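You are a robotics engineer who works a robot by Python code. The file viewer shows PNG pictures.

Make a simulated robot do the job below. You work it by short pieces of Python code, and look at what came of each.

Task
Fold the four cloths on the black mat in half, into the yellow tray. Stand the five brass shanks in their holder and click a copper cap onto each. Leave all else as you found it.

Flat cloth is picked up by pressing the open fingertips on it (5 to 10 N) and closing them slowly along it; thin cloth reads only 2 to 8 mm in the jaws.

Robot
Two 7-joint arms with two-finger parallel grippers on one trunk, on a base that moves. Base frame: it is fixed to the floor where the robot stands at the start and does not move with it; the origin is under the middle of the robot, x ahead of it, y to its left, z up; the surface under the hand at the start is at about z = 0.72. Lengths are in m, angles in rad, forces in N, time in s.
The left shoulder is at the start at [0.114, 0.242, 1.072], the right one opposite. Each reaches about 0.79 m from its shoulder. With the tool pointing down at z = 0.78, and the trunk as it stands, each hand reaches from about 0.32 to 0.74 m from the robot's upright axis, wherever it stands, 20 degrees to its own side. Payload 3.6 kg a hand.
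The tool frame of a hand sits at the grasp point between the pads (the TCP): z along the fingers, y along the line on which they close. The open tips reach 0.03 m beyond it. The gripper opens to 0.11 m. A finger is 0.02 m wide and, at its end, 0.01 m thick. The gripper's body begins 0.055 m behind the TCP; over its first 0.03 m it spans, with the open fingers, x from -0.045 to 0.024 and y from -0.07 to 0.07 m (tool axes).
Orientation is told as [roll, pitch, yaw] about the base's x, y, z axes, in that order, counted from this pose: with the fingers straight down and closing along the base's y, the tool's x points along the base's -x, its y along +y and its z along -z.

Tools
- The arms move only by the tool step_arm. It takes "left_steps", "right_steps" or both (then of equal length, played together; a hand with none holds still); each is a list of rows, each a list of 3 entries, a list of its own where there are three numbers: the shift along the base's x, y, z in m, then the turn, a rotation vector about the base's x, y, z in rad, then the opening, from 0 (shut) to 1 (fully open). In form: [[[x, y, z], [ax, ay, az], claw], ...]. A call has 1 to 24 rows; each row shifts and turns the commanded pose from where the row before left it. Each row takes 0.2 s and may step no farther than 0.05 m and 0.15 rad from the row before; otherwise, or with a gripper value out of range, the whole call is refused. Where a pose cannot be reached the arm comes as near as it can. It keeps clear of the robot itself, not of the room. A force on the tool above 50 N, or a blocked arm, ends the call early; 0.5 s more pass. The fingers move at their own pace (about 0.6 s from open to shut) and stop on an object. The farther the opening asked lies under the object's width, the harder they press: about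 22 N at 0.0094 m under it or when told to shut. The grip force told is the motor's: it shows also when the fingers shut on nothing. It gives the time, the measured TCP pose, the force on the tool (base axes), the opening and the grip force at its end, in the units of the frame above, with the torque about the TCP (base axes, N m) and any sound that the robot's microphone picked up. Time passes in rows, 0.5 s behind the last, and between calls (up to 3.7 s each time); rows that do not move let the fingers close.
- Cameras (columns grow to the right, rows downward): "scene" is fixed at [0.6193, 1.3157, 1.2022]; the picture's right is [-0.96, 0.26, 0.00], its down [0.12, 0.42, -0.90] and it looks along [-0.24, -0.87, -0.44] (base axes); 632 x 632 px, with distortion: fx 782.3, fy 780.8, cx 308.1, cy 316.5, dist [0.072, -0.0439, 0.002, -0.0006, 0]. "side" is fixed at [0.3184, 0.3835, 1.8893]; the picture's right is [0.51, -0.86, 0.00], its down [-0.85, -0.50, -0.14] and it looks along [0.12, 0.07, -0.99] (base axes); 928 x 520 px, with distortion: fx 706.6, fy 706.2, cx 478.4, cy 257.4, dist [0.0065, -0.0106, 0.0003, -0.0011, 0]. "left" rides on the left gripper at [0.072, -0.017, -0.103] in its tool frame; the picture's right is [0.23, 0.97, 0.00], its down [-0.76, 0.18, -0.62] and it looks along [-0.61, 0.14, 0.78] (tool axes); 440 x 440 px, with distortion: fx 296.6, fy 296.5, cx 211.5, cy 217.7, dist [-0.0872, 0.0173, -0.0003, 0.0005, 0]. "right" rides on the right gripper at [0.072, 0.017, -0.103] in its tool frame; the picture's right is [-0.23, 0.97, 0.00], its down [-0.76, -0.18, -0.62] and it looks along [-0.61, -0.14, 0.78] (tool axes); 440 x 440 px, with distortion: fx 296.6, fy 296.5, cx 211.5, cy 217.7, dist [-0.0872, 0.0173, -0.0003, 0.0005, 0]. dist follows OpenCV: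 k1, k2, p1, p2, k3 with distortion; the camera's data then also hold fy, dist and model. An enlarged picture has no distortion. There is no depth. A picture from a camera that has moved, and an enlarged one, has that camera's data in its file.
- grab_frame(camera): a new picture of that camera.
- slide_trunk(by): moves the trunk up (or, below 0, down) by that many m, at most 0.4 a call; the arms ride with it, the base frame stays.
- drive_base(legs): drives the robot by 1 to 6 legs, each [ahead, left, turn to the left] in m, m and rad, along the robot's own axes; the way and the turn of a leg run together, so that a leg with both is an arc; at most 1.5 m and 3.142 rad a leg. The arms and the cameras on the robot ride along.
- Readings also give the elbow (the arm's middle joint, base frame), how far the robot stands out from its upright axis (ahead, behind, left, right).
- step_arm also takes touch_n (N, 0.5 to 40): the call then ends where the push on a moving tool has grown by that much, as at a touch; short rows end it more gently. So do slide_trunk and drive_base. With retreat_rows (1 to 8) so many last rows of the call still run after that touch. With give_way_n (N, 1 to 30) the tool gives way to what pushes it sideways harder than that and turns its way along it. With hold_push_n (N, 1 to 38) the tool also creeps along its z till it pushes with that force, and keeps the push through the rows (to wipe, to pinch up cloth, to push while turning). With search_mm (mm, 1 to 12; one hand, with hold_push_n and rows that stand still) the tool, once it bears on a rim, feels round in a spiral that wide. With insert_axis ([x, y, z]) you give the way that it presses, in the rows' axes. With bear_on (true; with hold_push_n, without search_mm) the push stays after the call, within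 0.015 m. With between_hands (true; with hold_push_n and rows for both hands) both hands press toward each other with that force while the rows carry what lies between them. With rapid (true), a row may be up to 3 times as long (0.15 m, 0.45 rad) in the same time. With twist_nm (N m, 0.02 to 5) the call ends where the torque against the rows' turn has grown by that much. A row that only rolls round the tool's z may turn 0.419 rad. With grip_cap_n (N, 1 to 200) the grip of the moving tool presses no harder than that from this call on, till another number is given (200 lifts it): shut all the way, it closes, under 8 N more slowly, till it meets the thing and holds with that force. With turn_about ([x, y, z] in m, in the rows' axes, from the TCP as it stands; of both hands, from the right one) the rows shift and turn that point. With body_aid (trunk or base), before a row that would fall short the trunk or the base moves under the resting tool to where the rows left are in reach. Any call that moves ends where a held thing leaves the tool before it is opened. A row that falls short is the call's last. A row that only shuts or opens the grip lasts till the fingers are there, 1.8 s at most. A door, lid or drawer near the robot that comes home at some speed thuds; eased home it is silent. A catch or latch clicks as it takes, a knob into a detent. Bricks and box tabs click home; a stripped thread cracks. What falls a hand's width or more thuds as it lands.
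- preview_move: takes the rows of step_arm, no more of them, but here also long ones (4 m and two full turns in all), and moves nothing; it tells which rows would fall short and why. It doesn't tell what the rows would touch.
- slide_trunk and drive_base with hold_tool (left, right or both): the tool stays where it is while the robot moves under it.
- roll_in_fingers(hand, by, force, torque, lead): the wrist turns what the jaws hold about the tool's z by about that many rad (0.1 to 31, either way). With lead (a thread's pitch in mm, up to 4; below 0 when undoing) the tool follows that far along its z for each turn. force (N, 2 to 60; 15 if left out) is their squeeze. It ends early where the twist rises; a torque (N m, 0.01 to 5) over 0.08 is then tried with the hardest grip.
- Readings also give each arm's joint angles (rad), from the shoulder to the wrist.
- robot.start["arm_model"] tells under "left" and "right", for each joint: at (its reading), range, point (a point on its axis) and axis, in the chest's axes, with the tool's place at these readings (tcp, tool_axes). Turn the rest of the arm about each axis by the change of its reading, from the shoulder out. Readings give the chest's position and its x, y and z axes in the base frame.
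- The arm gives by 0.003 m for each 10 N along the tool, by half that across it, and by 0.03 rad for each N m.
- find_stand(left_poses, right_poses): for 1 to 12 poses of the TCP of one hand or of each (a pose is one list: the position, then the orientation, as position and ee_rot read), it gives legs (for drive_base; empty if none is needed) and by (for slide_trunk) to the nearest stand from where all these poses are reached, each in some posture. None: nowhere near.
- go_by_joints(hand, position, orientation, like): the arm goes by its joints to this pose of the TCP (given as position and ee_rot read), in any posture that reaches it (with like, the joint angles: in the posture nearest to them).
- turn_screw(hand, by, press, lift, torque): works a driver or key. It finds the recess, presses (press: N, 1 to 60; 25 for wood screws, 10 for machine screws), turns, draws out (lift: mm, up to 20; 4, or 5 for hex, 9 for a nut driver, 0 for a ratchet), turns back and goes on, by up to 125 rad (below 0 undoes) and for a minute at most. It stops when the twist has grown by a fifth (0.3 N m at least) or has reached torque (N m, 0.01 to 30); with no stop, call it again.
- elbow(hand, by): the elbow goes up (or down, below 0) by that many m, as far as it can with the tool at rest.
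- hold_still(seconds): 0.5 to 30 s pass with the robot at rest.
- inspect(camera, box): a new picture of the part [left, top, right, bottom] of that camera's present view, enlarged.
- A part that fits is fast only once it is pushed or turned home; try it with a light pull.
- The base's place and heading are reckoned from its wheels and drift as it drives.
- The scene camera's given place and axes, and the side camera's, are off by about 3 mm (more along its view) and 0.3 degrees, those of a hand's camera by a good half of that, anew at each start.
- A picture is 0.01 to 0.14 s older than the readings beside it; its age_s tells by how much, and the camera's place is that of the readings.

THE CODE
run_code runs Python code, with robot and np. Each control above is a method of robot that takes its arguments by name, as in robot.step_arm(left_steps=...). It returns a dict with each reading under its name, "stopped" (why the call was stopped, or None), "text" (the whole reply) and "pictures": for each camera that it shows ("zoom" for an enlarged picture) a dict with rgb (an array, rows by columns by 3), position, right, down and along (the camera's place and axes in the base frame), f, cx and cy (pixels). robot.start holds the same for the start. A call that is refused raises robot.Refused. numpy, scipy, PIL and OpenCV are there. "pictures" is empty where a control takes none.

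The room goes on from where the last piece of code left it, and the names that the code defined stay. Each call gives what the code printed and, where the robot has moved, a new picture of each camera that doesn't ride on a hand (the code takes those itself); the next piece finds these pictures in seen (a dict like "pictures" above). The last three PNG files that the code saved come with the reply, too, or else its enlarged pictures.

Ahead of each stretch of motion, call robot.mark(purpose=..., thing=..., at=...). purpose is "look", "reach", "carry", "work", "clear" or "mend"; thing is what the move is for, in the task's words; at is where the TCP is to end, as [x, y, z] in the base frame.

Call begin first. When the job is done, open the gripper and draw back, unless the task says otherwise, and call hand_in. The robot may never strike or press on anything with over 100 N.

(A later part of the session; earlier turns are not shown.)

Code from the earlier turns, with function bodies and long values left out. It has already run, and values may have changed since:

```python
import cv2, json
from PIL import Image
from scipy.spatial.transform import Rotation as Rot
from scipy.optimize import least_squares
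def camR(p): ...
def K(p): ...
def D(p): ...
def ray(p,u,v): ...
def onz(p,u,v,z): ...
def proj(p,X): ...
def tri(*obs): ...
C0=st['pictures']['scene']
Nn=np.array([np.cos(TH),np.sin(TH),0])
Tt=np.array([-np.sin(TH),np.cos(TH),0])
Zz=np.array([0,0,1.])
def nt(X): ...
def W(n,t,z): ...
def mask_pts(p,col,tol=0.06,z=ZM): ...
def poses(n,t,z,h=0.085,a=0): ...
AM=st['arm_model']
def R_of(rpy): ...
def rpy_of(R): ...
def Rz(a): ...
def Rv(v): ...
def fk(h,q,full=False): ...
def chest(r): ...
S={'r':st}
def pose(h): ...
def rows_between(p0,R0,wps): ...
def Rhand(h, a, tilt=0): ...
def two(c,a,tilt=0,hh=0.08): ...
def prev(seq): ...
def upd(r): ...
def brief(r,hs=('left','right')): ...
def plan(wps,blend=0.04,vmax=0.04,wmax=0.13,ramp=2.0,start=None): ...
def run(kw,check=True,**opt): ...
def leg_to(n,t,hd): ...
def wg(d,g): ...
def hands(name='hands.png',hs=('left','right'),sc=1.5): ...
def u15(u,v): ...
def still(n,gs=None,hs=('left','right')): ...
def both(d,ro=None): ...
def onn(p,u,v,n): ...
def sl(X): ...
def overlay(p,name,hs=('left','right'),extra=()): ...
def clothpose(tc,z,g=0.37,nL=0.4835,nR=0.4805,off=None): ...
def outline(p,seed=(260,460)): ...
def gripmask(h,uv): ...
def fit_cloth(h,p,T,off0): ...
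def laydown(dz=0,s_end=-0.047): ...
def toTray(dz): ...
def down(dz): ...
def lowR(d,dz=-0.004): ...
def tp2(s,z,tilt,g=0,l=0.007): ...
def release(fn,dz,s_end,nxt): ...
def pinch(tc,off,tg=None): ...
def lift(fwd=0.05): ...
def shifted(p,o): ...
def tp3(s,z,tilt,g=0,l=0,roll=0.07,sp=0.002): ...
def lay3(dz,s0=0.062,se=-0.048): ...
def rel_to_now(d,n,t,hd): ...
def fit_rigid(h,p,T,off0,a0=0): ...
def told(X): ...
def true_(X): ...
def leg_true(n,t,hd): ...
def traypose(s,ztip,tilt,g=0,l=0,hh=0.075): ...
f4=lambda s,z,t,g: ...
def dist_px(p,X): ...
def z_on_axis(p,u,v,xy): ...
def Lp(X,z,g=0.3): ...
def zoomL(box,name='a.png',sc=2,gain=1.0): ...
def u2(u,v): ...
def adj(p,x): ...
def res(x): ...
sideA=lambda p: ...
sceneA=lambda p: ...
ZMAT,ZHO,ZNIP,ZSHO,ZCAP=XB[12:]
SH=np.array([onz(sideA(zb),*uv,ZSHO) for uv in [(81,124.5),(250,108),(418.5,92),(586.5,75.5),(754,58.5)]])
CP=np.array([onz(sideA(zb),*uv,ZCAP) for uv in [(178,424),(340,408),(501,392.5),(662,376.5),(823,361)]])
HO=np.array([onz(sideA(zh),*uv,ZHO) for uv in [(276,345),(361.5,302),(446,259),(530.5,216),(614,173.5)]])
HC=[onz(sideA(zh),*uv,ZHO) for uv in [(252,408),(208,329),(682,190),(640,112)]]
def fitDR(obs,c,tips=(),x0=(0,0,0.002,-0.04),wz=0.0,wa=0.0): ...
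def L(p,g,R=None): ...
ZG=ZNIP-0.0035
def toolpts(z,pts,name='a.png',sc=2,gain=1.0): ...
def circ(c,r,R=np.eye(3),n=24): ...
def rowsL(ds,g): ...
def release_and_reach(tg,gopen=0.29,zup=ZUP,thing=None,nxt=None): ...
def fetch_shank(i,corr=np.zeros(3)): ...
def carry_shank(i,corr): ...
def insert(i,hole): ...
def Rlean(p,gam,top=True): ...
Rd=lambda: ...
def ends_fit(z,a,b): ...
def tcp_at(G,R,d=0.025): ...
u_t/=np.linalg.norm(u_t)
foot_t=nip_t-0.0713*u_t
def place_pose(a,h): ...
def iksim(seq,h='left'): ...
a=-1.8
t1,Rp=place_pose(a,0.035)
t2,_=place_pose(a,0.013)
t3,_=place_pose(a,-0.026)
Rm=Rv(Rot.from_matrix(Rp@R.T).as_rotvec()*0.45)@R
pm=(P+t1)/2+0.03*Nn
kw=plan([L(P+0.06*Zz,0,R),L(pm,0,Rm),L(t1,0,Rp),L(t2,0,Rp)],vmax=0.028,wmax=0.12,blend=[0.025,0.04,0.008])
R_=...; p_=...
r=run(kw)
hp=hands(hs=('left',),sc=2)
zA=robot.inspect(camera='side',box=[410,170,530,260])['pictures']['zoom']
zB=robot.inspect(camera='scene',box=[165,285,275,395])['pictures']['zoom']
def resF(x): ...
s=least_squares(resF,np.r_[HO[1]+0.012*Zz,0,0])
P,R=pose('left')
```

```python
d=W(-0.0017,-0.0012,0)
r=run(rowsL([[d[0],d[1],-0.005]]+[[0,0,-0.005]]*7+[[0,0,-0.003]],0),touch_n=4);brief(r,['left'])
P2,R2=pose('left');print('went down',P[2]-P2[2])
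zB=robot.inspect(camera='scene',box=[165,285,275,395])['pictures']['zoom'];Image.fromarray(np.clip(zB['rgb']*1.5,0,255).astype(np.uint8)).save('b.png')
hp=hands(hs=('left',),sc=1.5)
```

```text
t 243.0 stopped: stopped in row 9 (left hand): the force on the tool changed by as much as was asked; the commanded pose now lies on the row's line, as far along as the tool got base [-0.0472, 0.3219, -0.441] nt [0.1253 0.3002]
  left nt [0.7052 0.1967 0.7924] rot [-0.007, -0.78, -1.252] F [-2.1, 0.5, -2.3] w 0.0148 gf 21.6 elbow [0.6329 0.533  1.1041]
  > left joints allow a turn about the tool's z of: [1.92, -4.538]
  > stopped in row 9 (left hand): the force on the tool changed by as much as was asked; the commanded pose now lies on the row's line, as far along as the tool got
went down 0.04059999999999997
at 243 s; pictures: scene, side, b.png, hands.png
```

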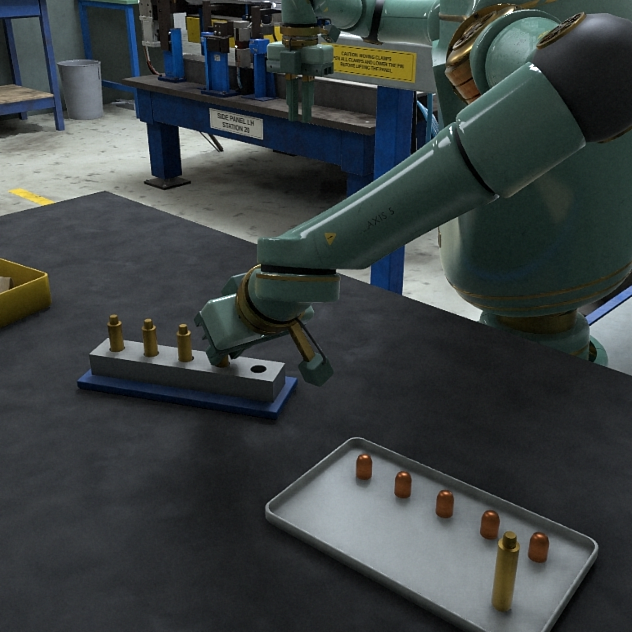

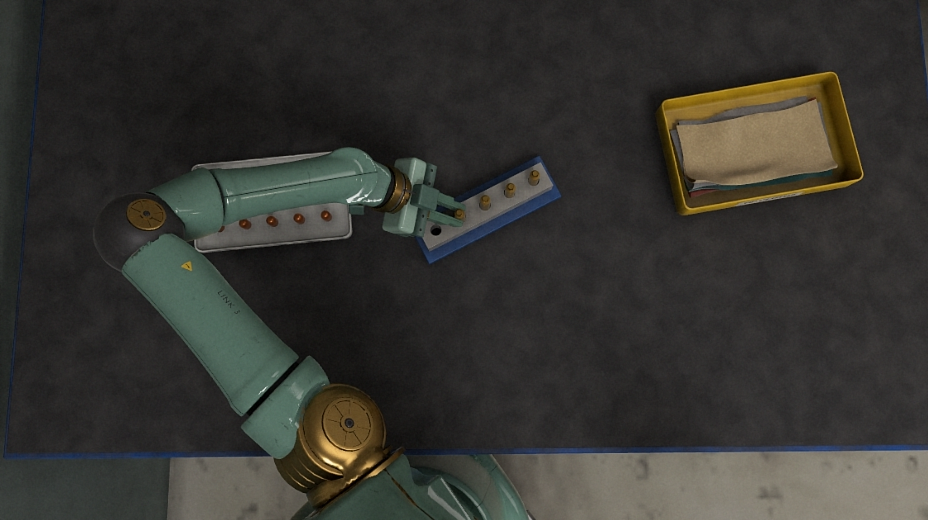

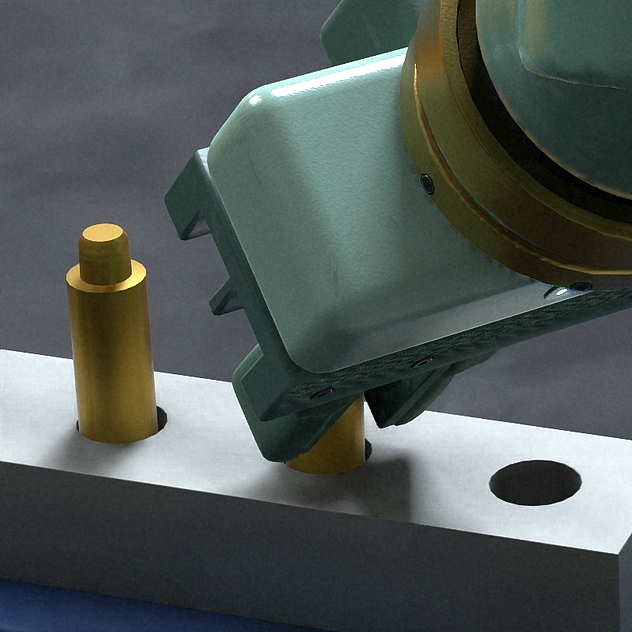

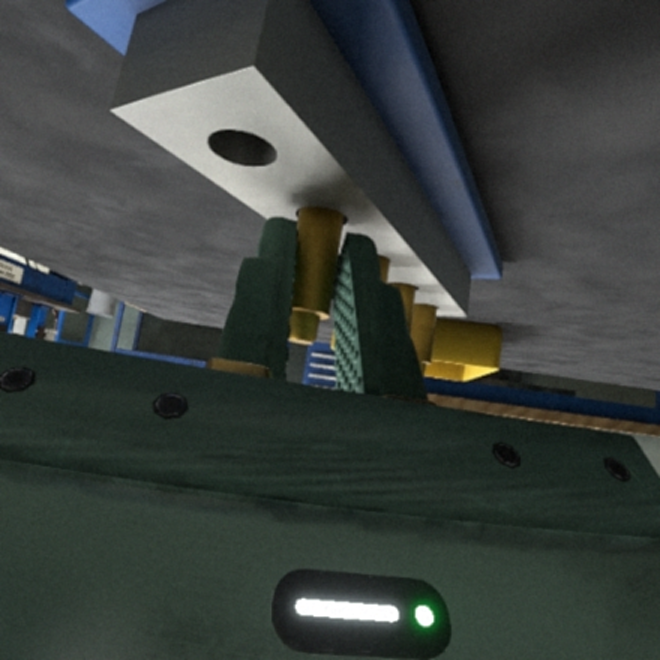

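```python
P,R=pose('left')
robot.mark(purpose='clear',thing='brass shank',at=list(P-0.05*R[:,2]))
r=run(still(1,[0.27],hs=('left',)),check=False,grip_cap_n=200)
g0=told([*SH[0][:2],ZG])
robot.mark(purpose='reach',thing='brass shank',at=list(g0))
kw=plan([L(P-0.05*R[:,2]+0.015*Zz,0.27,R),L(g0+0.085*Zz-0.1*Tt,0.29),L(g0+0.055*Zz,0.29)],vmax=0.04,blend=[0.02,0.04]);print(len(kw['left_steps']))
r=run(kw);brief(r,['left'])
zl=zoomL([100,20,300,220],None)
toolpts(zl,circ(told([*SH[0][:2],ZNIP]),0.004)+circ(told(SH[0]),0.008)+circ(told([*CP[0][:2],0.740]),0.008),'a.png')
zf=robot.inspect(camera='scene',box=[450,460,560,570])['pictures']['zoom'];Image.fromarray(np.clip(zf['rgb']*1.8,0,255).astype(np.uint8)).save('b.png')
```

```text
13
t 246.6 stopped: None base [-0.0472, 0.3219, -0.443] nt [0.1253 0.3002]
  left nt [0.7824 0.5857 0.8443] rot [-0.004, 0.002, -0.792] F [0.2, -0.9, 0.1] w 0.0329 gf 0.1 elbow [0.545  0.5753 1.2001]
  > left joints allow a turn about the tool's z of: [2.443, -4.189]
at 247 s; pictures: scene, side, a.png, b.png
```

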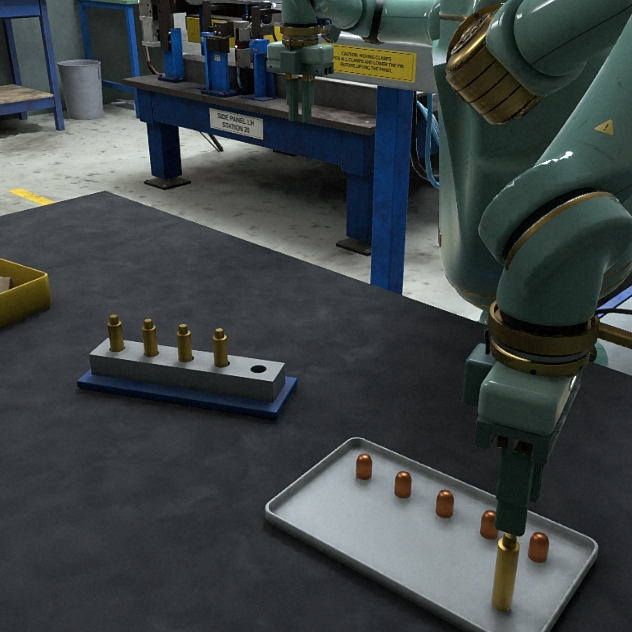

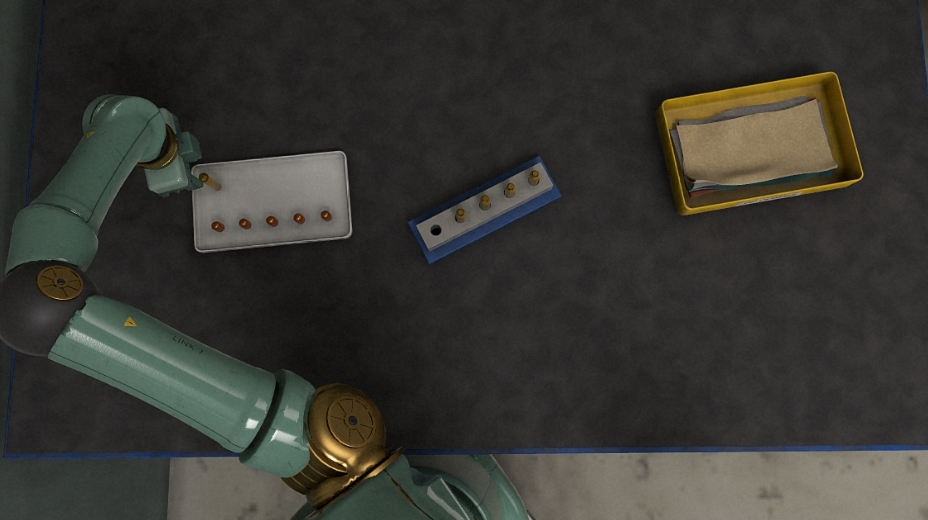

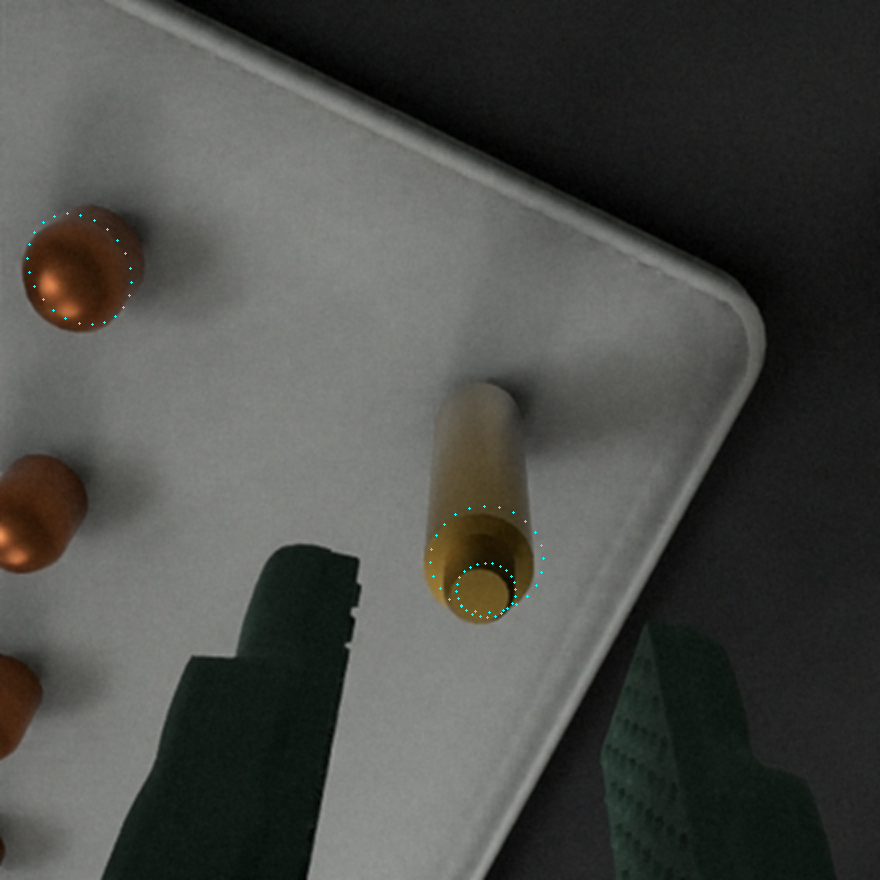

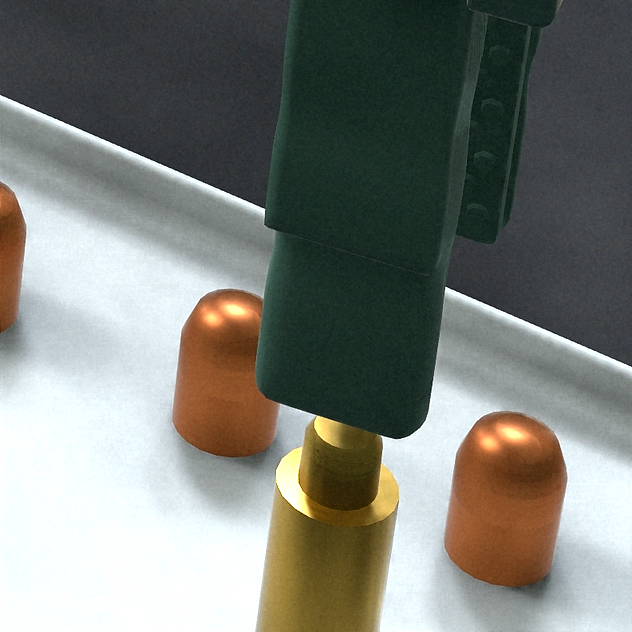

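```python
P,R=pose('left');w=S['r']['left_width'];c=np.array([*SH[0][:2],0])
obs=[(zl,u2(481.5,594),[*SH[0][:2],ZNIP]),(zl,u2(479,565),SH[0]),(zl,u2(79,274),[*CP[0][:2],0.740]),(zl,u2(22,520),[*CP[1][:2],0.740])]
tips=[(sceneA(zf),np.array([493,244]),P+R@[0.01,-w/2-0.0007,0.03])]
x=fitDR(obs,c,tips,x0=(0,0,-0.003,-0.043),wa=0.1)
print('old',nt(told(c)-c))
DRt={'a':x[3],'p_true':c.copy(),'p_told':c+x[:3]}
def toldT(X): return Rz(DRt['a'])@(np.array(X)-DRt['p_true'])+DRt['p_told']
g0=toldT([*SH[0][:2],ZG]);print(nt(g0))
r=run(plan([L(g0+0.04*Zz,0.29),L(g0,0.29)],vmax=0.025,blend=0.01));brief(r,['left'])
z=zoomL([140,110,300,270],None);P,R=pose('left')
toolpts(z,circ(P+R@[0,0,-0.0035],0.004,R)+circ(P+R@[0,0,0.006],0.008,R)+circ(P+R@[0,0,0.066],0.008,R),'a.png',sc=1.5)
r=run(still(1,[0],hs=('left',)),check=False);brief(r,['left'])
hh=told([*HO[0][:2],ZHO+0.068+0.008])+W(-0.003,-0.001,-0.001)
robot.mark(purpose='carry',thing=S['thing'],at=[hh[0],hh[1],0.80])
p0=pose('left')[0]
r=run(plan([L([*p0[:2],0.842],0),L([*hh[:2],0.845],0),L(hh,0)],vmax=0.028,blend=[0.025,0.01],ramp=3));brief(r,['left'])
zl=zoomL([120,20,320,220],None);P,R=pose('left')
toolpts(zl,circ(P+R@[0,0,-0.0035],0.004,R)+circ(P+R@[0,0,0.066],0.008,R)+circ(told(HO[0])+W(-0.003,-0.001,-0.001),0.009),'b.png')
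zf=robot.inspect(camera='scene',box=[203,299,313,409])['pictures']['zoom'];Image.fromarray(np.clip(zf['rgb']*1.5,0,255).astype(np.uint8)).save('c.png')
```

```text
fit nt [ 0.0154 -0.014  -0.0043] ang -0.0477
[[0.27, 0.22], [0.09, -0.22], [-0.0, 0.07], [-0.56, 0.14], [-0.13, -0.05]]
old [ 0.0157 -0.0124 -0.0025]
[0.7819 0.5831 0.7872]
t 248.2 stopped: None base [-0.0472, 0.3219, -0.441] nt [0.1253 0.3002]
  left nt [0.7821 0.5825 0.7873] rot [0.0, -0.004, -0.792] F [0.4, -0.7, 0.1] w 0.0329 gf 0.1 elbow [0.5654 0.576  1.17  ]
  > left joints allow a turn about the tool's z of: [2.269, -4.363]
t 248.8 stopped: None base [-0.0472, 0.3219, -0.441] nt [0.1253 0.3002]
  left nt [0.7823 0.5822 0.7874] rot [0.0, -0.004, -0.792] F [1.2, -1.0, 1.4] w 0.0148 gf 22.2 elbow [0.5654 0.576  1.17  ]
  > left joints allow a turn about the tool's z of: [2.269, -4.363]
t 253.0 stopped: None base [-0.0472, 0.3219, -0.441] nt [0.1253 0.3002]
  left nt [0.6788 0.2186 0.8321] rot [0.0, 0.0, -0.794] F [0.2, -0.2, -1.2] w 0.0148 gf 22.3 elbow [0.6446 0.4012 1.2451]
  > left joints allow a turn about the tool's z of: [3.665, -2.967]
at 253 s; pictures: scene, side, a.png, b.png, c.png
```

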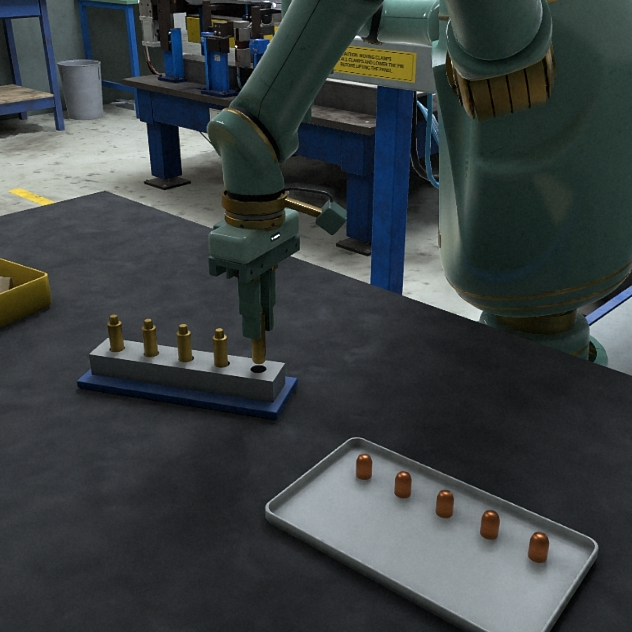

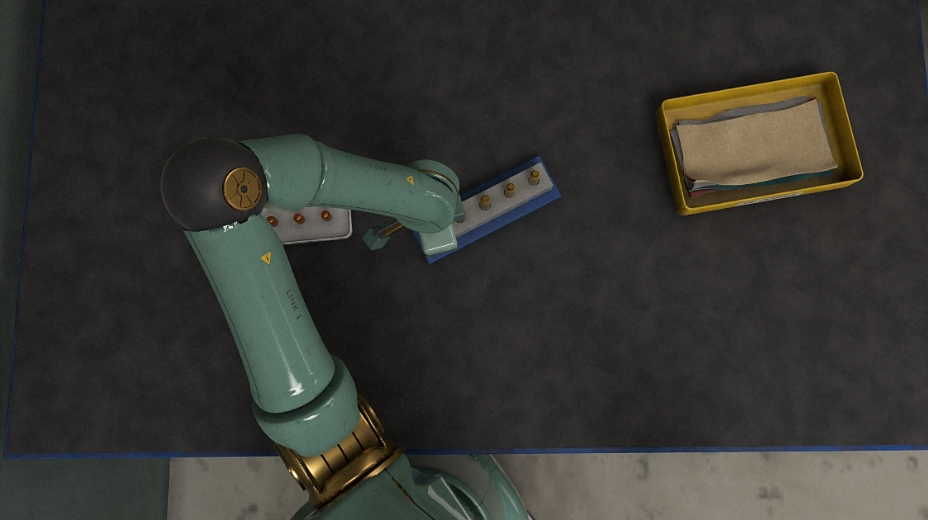

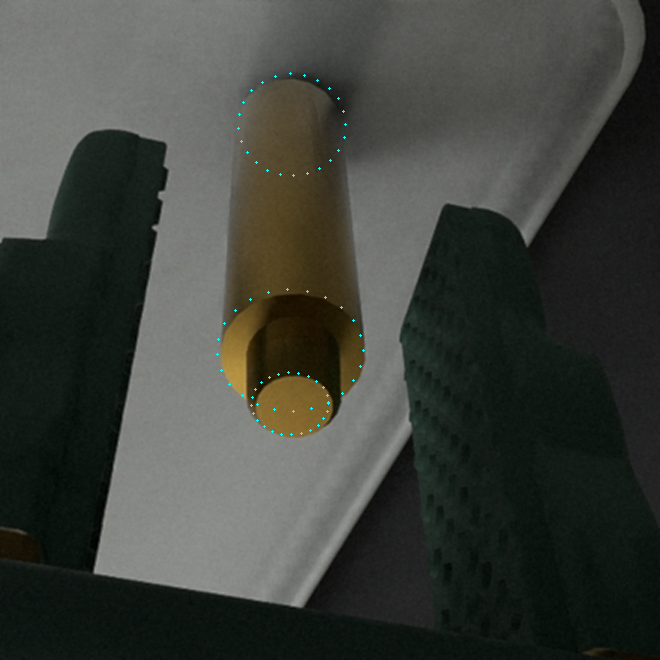

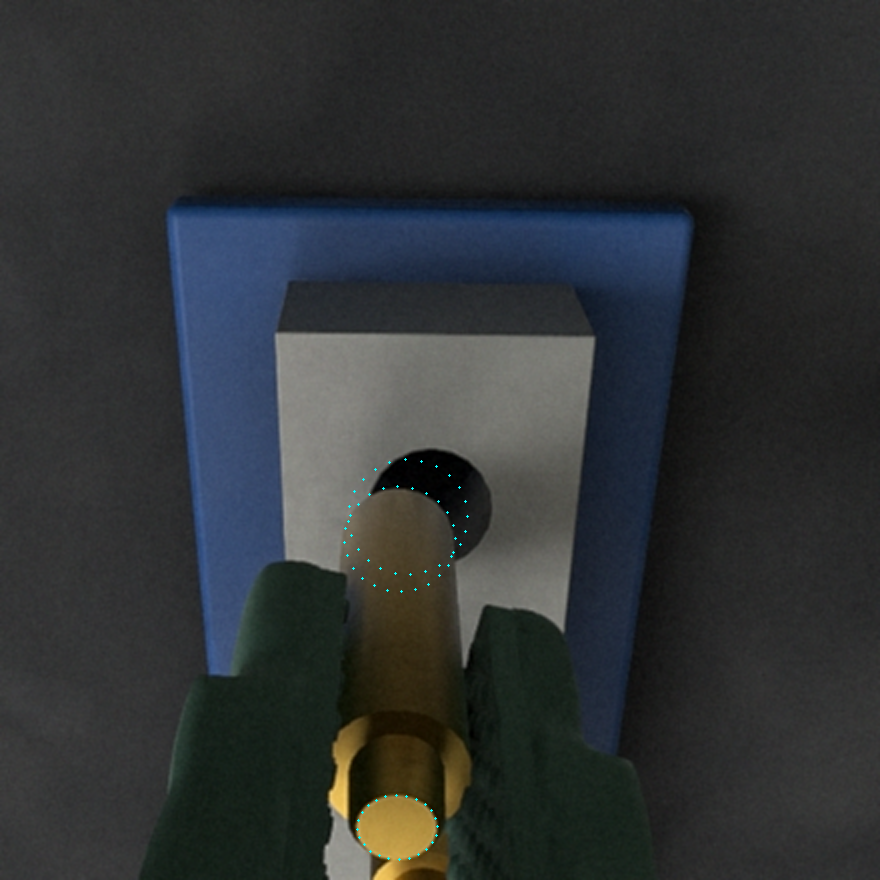

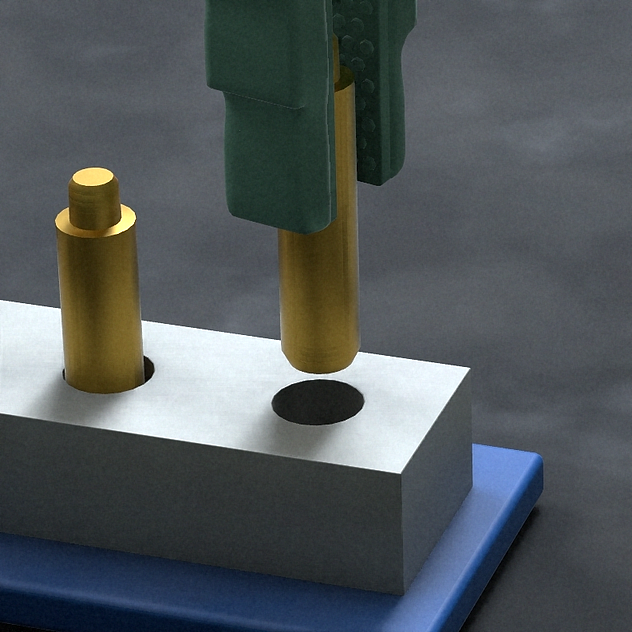

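```python
P,R=pose('left');w=S['r']['left_width'];c=np.array([*HO[0][:2],0])
obs=[(zl,u2(430,507),HO[0]),(zl,u2(276,333),HC[0]),(zl,u2(595,336),HC[1])]
tips=[(sceneA(zf),np.array([320,360]),P+R@[0,0,0.0678])]
x=fitDR(obs,c,tips,x0=(0,0,-0.003,-0.046),wa=0.05);print('old',nt(told(c)-c))
DRh={'a':x[3],'p_true':c.copy(),'p_told':c+x[:3]}
def toldH(X): return Rz(DRh['a'])@(np.array(X)-DRh['p_true'])+DRh['p_told']
hole=toldH(HO[0]);foot=P+R@[0,0,0.0678];d=hole-foot;print(nt(d));n=-d[2]+0.0265
r=run(rowsL([[d[0],d[1],-0.003]]+[[0,0,-(n-0.003)/6]]*6+[[0,0,-0.003]],0),touch_n=4);brief(r,['left']);print('down',P[2]-pose('left')[0][2],n)
zf=robot.inspect(camera='scene',box=[203,299,313,409])['pictures']['zoom'];Image.fromarray(np.clip(zf['rgb']*1.5,0,255).astype(np.uint8)).save('c.png')
```

```text
fit nt [-0.0011 -0.0065 -0.0031] ang -0.0421
[[0.01, 0.23], [-0.72, -0.14], [-0.19, 0.25], [-0.48, -0.1]]
old [-0.0001 -0.0085 -0.0025]
[ 0.0034  0.003  -0.0072]
t 255.4 stopped: stopped in row 8 (left hand): the force on the tool changed by as much as was asked; the commanded pose now lies on the row's line, as far along as the tool got base [-0.0472, 0.3219, -0.443] nt [0.1253 0.3002]
  left nt [0.6827 0.2215 0.797 ] rot [0.002, 0.002, -0.792] F [-0.1, -0.7, -1.0] w 0.0148 gf 22.3 elbow [0.6619 0.391  1.221 ]
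  > left joints allow a turn about the tool's z of: [3.665, -2.967]
  > stopped in row 8 (left hand): the force on the tool changed by as much as was asked; the commanded pose now lies on the row's line, as far along as the tool got
down 0.03509999999999991 0.033728953006013224
at 255 s; pictures: scene, side, c.png
```

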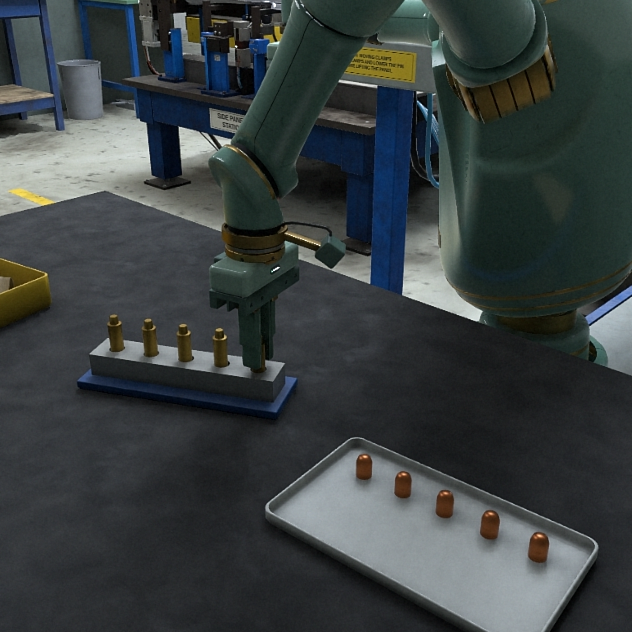

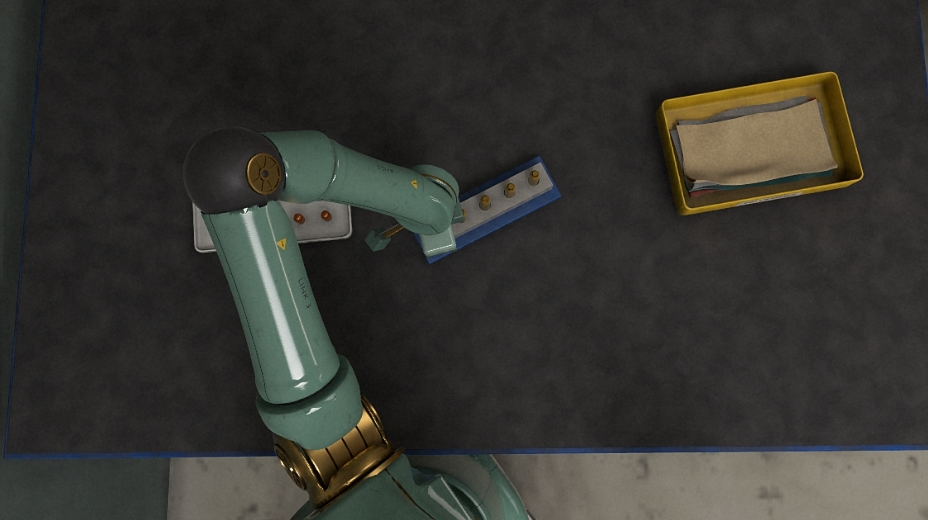

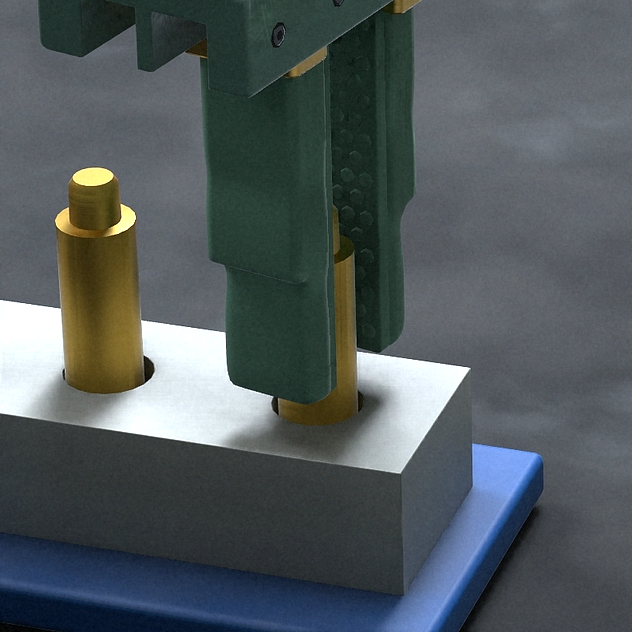

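```python
def toldB(X):
    s=np.clip((nt(X)[1]-0.228)/(0.597-0.228),-0.3,1);return (1-s)*toldH(X)+s*toldT(X)
ZCG=ZCAP+0.0045+0.03
def cap_model(base,R=np.eye(3)):
    up=-R[:,2] if R[2,2]<0 else R[:,2]
    return circ(base,0.008,R)+circ(base+0.016*up,0.008,R)
def fetch_cap(i,corr=np.zeros(3),zup=0.850):
    tg=toldB([*CP[i][:2],ZCG])+corr
    release_and_reach(tg,0.29,zup,thing=S['thing'],nxt='copper cap');S['thing']='copper cap'
    z=zoomL([140,90,300,250],None);P,R=pose('left')
    toolpts(z,cap_model(P+R@[0,0,0.0345],R),'a.png',gain=1.3)
    u,v=proj(sceneA(C0),CP[i])[0]
    zf=robot.inspect(camera='scene',box=[int(u-55),int(v-80),int(u+55),int(v+30)])['pictures']['zoom'];Image.fromarray(np.clip(zf['rgb']*1.5,0,255).astype(np.uint8)).save('b.png')
    return z,zf
zl,zf=fetch_cap(4)
```

```text
t 258.5 stopped: None base [-0.0472, 0.3219, -0.441] nt [0.1253 0.3002]
  left nt [0.7204 0.4014 0.7549] rot [-0.002, 0.003, -0.792] F [0.2, -0.5, -0.2] w 0.0318 gf 0.0 elbow [0.6215 0.5098 1.1952]
  > left joints allow a turn about the tool's z of: [2.967, -4.189]
at 259 s; pictures: scene, side, a.png, b.png
```

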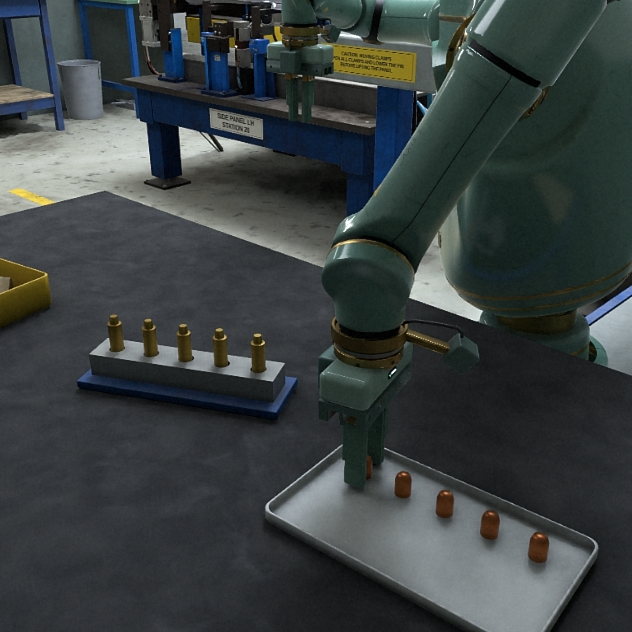

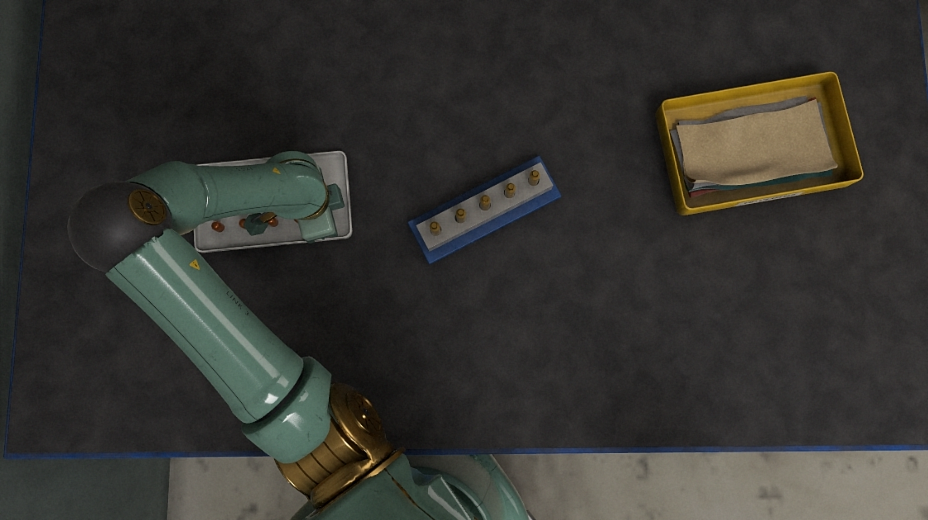

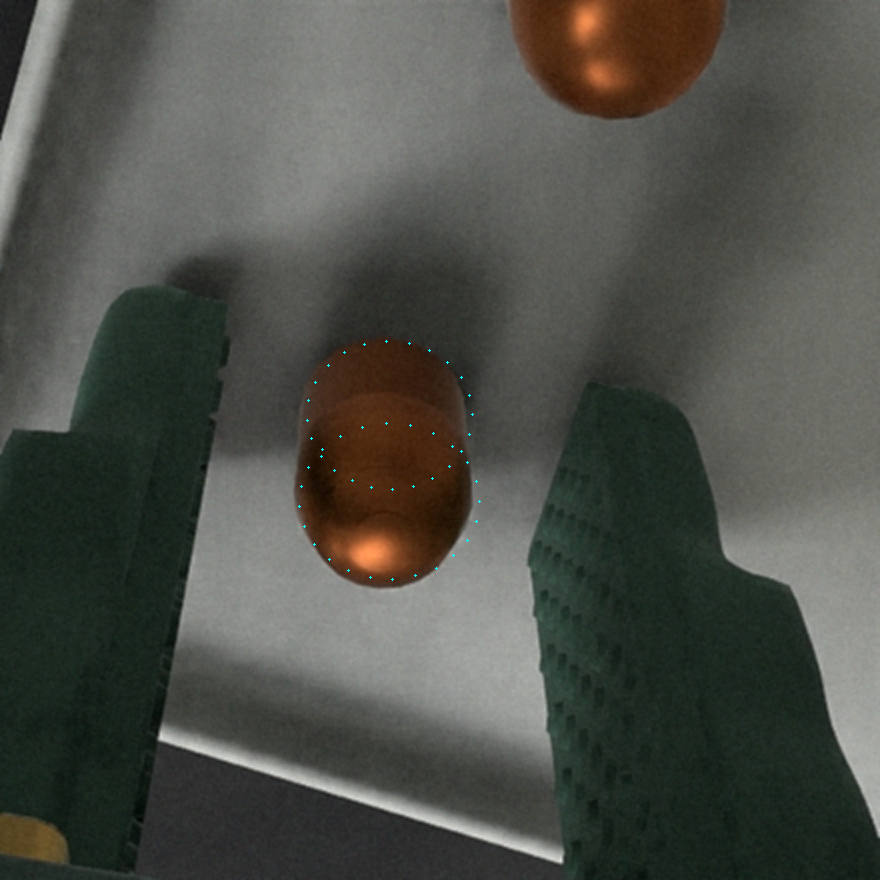

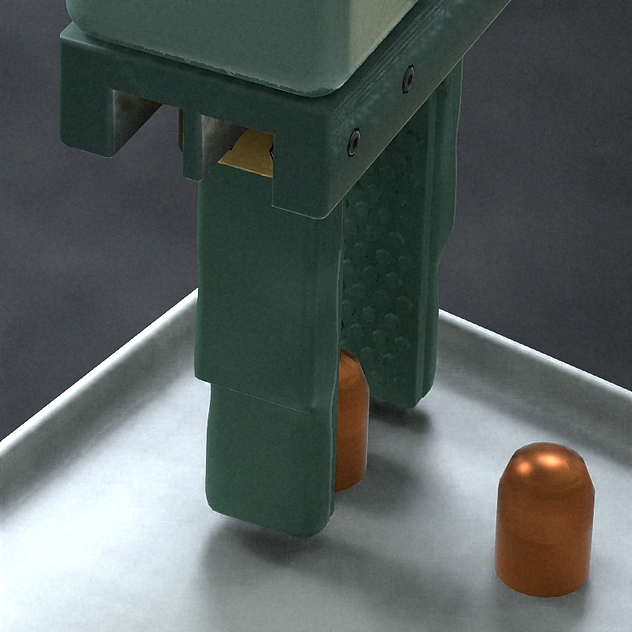

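```python
zN=robot.inspect(camera='side',box=[408,160,563,247])['pictures']['zoom'];Image.fromarray(np.clip(zN['rgb']*1.6,0,255).astype(np.uint8)).save('a.png')
zM=robot.inspect(camera='scene',box=[95,260,285,400])['pictures']['zoom'];Image.fromarray(cv2.resize(np.clip(zM['rgb']*1.4,0,255).astype(np.uint8),None,fx=2,fy=2,interpolation=cv2.INTER_CUBIC)[350:1050]).save('b.png')
```

```text
at 259 s; pictures: a.png, b.png
```

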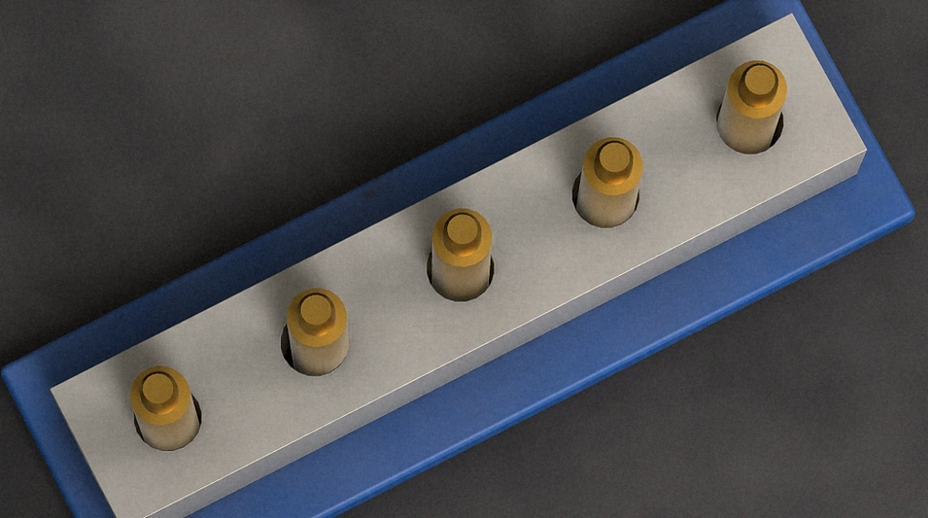

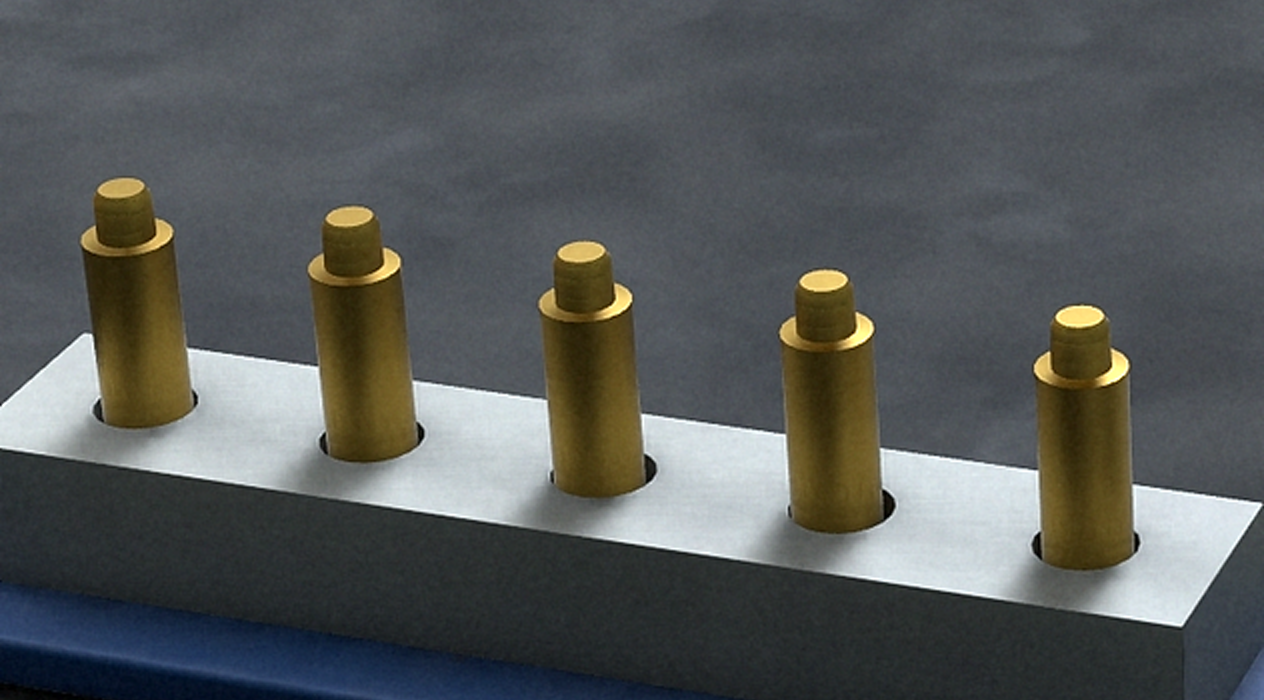

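```python
NP=[]
for a,b,h in zip([(158,387),(315,308),(462,228),(613,157),(759,79)],[(1080,317),(824,280),(582,252),(348,216),(121,188)],HO):
    X,e=tri((sideA(zN),*a),(sceneA(zM),*u2(b[0],b[1]+350)));NP.append(X);print(nt(X-h),e)
NP=np.array(NP);print('holder corners moved',[nt(onz(sideA(zN),*uv,ZHO)-HC[k])[:2] for uv,k in [((51,389),1),((866,150),2),((793,13),3)]])
def carry_cap(i,corr=np.zeros(3),gap=0.009):
    r=run(still(1,[0],hs=('left',)),check=False);brief(r,['left'])
    assert 0.013<r['left_width']<0.017
    hh=toldH(NP[i])+corr+(0.0345+gap)*Zz
    robot.mark(purpose='carry',thing='copper cap',at=list(hh-(gap+0.0095)*Zz))
    p0=pose('left')[0];zc=0.858
    mid=p0+(hh-p0)*0.3;mid[2]=zc
    r=run(plan([L([*p0[:2],0.80],0),L(mid,0),L([*hh[:2],zc],0),L(hh,0)],vmax=0.032,blend=[0.025,0.04,0.008],ramp=2.5));brief(r,['left'])
    z=zoomL([160,85,270,195],None);P,R=pose('left')
    toolpts(z,circ(P+R@[0,0,0.0345],0.008,R)+circ(toldH(NP[i])+corr,0.004)+circ(toldH(NP[i])+corr-0.0095*Zz,0.008),'a.png',gain=1.3)
    u,v=proj(sceneA(C0),NP[i])[0]
    zf=robot.inspect(camera='scene',box=[int(u-52),int(v-62),int(u+52),int(v+42)])['pictures']['zoom'];Image.fromarray(cv2.resize(np.clip(zf['rgb']*1.6,0,255).astype(np.uint8)[150:500,140:490],None,fx=2,fy=2,interpolation=cv2.INTER_CUBIC)).save('b.png')
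    return z,zf
zl,zf=carry_cap(4)
```

```text
[-0.0003 -0.0001  0.0435] [0.0, 0.0]
[ 0.0002 -0.0011  0.0439] [0.1, 0.1]
[0.001  0.     0.0437] [0.0, 0.0]
[-0.0003 -0.0001  0.0438] [0.4, 0.4]
[0.0001 0.001  0.0437] [0.1, 0.1]
holder corners moved [array([-0.0001, -0.0003]), array([-0.0002,  0.0002]), array([0.0005, 0.0004])]
t 259.1 stopped: None base [-0.0472, 0.3219, -0.441] nt [0.1253 0.3002]
  left nt [0.7199 0.4021 0.7544] rot [0.0, 0.005, -0.792] F [0.2, -0.8, 0.2] w 0.0152 gf 22.3 elbow [0.6208 0.5092 1.1951]
  > left joints allow a turn about the tool's z of: [2.967, -4.189]
t 262.8 stopped: None base [-0.0472, 0.3219, -0.441] nt [0.1253 0.3002]
  left nt [0.7576 0.0577 0.8441] rot [-0.002, -0.004, -0.798] F [0.2, -0.6, -0.3] w 0.0152 gf 21.9 elbow [0.6858 0.3009 1.1779]
  > left joints allow a turn about the tool's z of: [3.665, -2.967]
at 263 s; pictures: scene, side, a.png, b.png
```

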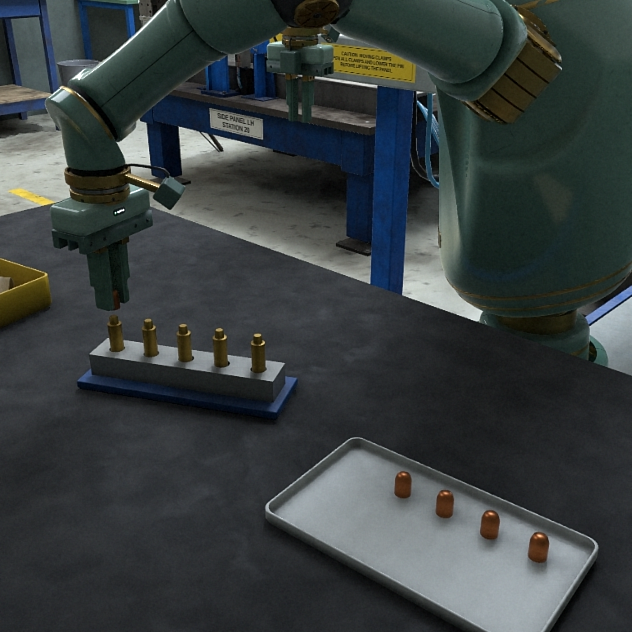

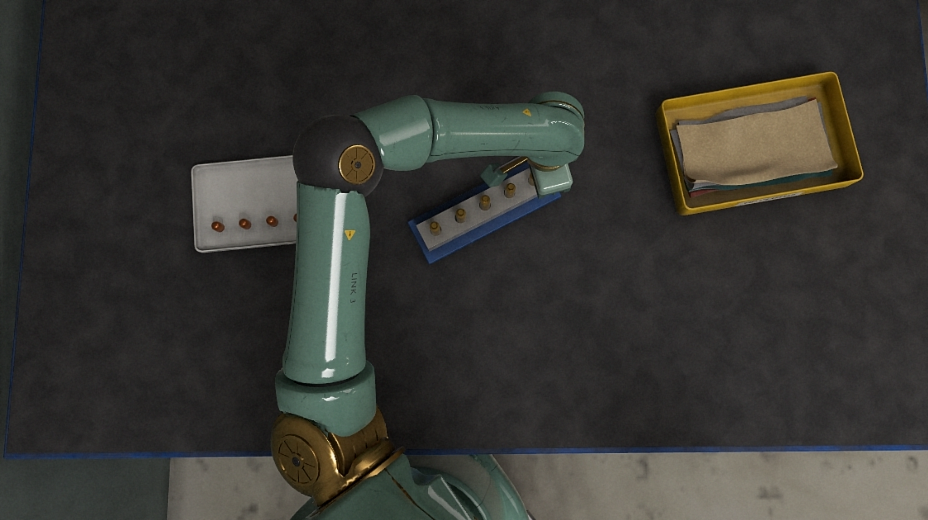

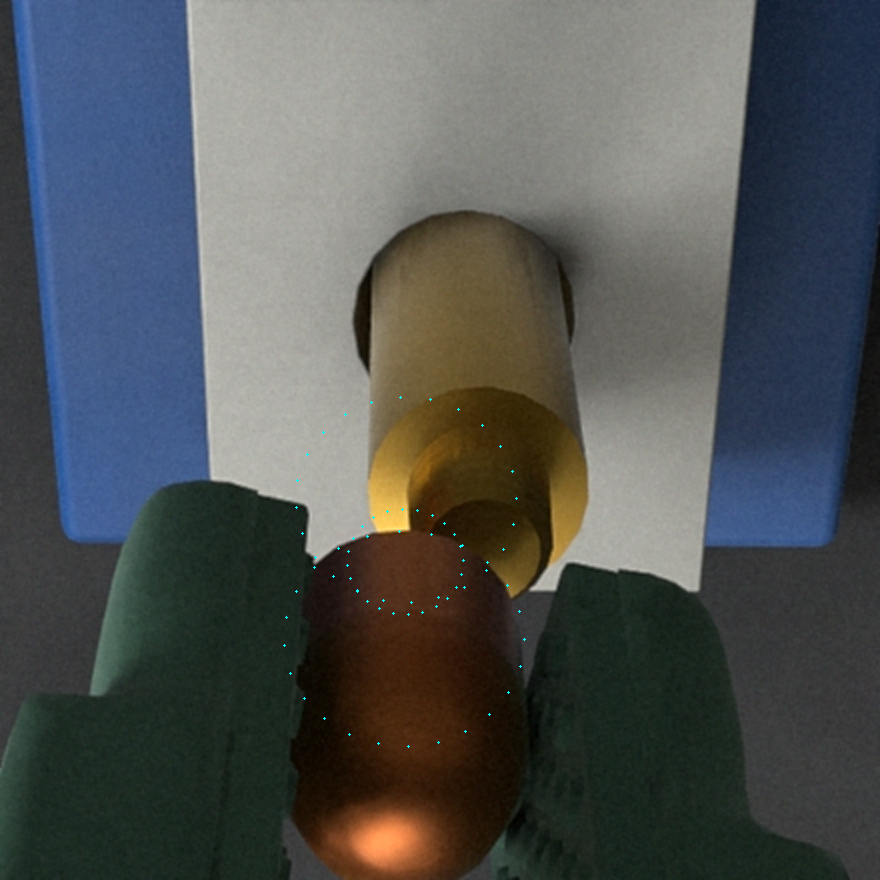

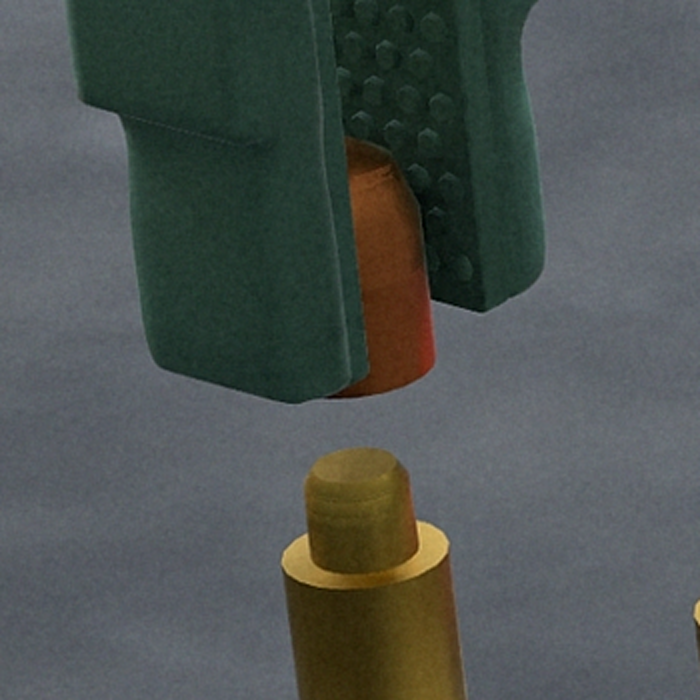

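```python
def ub(u,v): a=u2(u,v);return np.array([a[0]+140,a[1]+150])
def fit_cap(i,zl,zf,sho,tip,capbot,captop_v,hole=None,prior=None):
    P,R=pose('left');w=S['r']['left_width'];sc=sceneA(zf)
    def res(x):
        off=x[:3];tl=lambda X:toldH(X)+off
        inv=lambda Y:Rz(-DRh['a'])@(Y-off-DRh['p_told'])+DRh['p_true']
        Y=tl(NP[i]-0.0095*Zz);o=list((onz(zl,*u2(*sho),Y[2])-Y)[:2]*1000/0.15)
        if hole is not None: Y=tl(HO[i]);o+=list((onz(zl,*u2(*hole),Y[2])-Y)[:2]*1000/0.4)
        X=inv(P+R@[0.01,-w/2-0.0007,0.03]);o+=list((proj(sc,X)[0]-ub(*tip))*dist_px(sc,X)*1000/0.4)
        cb=P+R@[x[3],0,x[4]];uv=proj(sc,[inv(q) for q in circ(cb,0.008,R,72)]);k=dist_px(sc,X)*1000
        o+=[(uv[:,0].max()-ub(*capbot)[0])*k/0.2,(uv[:,1].max()-ub(*capbot)[1])*k/0.2]
        uv=proj(zl,circ(cb,0.008,R,72));o.append((uv[:,1].min()-u2(0,captop_v)[1])*dist_px(zl,cb)*1000/0.15)
        return np.array(o)
    s=least_squares(res,[0,0,0,0,0.0345]);x=s.x;print('off nt',nt(x[:3]),'cap in tool',x[3:],'res',s.fun.round(1))
    d=toldH(NP[i])+x[:3]-(P+R@[x[3],0,x[4]]);print('cap to nipple nt',nt(d));return x[:3],d
offN,d=fit_cap(4,zl,zf,(478,487),(484,312),(436,398),531,(464,312))
```

```text
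off nt [0.0041 0.0036 0.0007] cap in tool [0.0004 0.0342] res [-1.1  0.1 -1.7  0.8 -1.5 -0.5 -1.6 -0.6 -1.1]
cap to nipple nt [ 0.0036  0.0045 -0.0084]
at 263 s; pictures: none, as the robot has not moved
```

```python
def look_cap(i,corr):
    z=zoomL([160,85,270,195],None);P,R=pose('left')
    toolpts(z,circ(P+R@[0.0004,0,0.0342],0.008,R)+circ(toldH(NP[i])+corr-0.0095*Zz,0.008),'a.png',gain=1.3)
    u,v=proj(sceneA(C0),NP[i])[0]
    zf=robot.inspect(camera='scene',box=[int(u-52),int(v-62),int(u+52),int(v+42)])['pictures']['zoom'];Image.fromarray(cv2.resize(np.clip(zf['rgb']*1.6,0,255).astype(np.uint8)[250:600,140:490],None,fx=2,fy=2,interpolation=cv2.INTER_CUBIC)).save('b.png')
    return z,zf
r=run(rowsL([[d[0]*0.6,d[1]*0.6,-0.003],[d[0]*0.4,d[1]*0.4,-0.003]],0));brief(r,['left'])
P,R=pose('left');print('left over',nt(toldH(NP[4])+offN-(P+R@[0.0004,0,0.0342])))
zl,zf=look_cap(4,offN)
```

```text
t 263.5 stopped: None base [-0.0472, 0.3219, -0.441] nt [0.1253 0.3002]
  left nt [0.7615 0.0631 0.8386] rot [-0.002, -0.004, -0.798] F [-0.2, -0.8, -0.2] w 0.0152 gf 22.4 elbow [0.6876 0.3032 1.1749]
  > left joints allow a turn about the tool's z of: [3.491, -2.967]
left over [-0.0002 -0.001  -0.0029]
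at 264 s; pictures: scene, side, a.png, b.png
```

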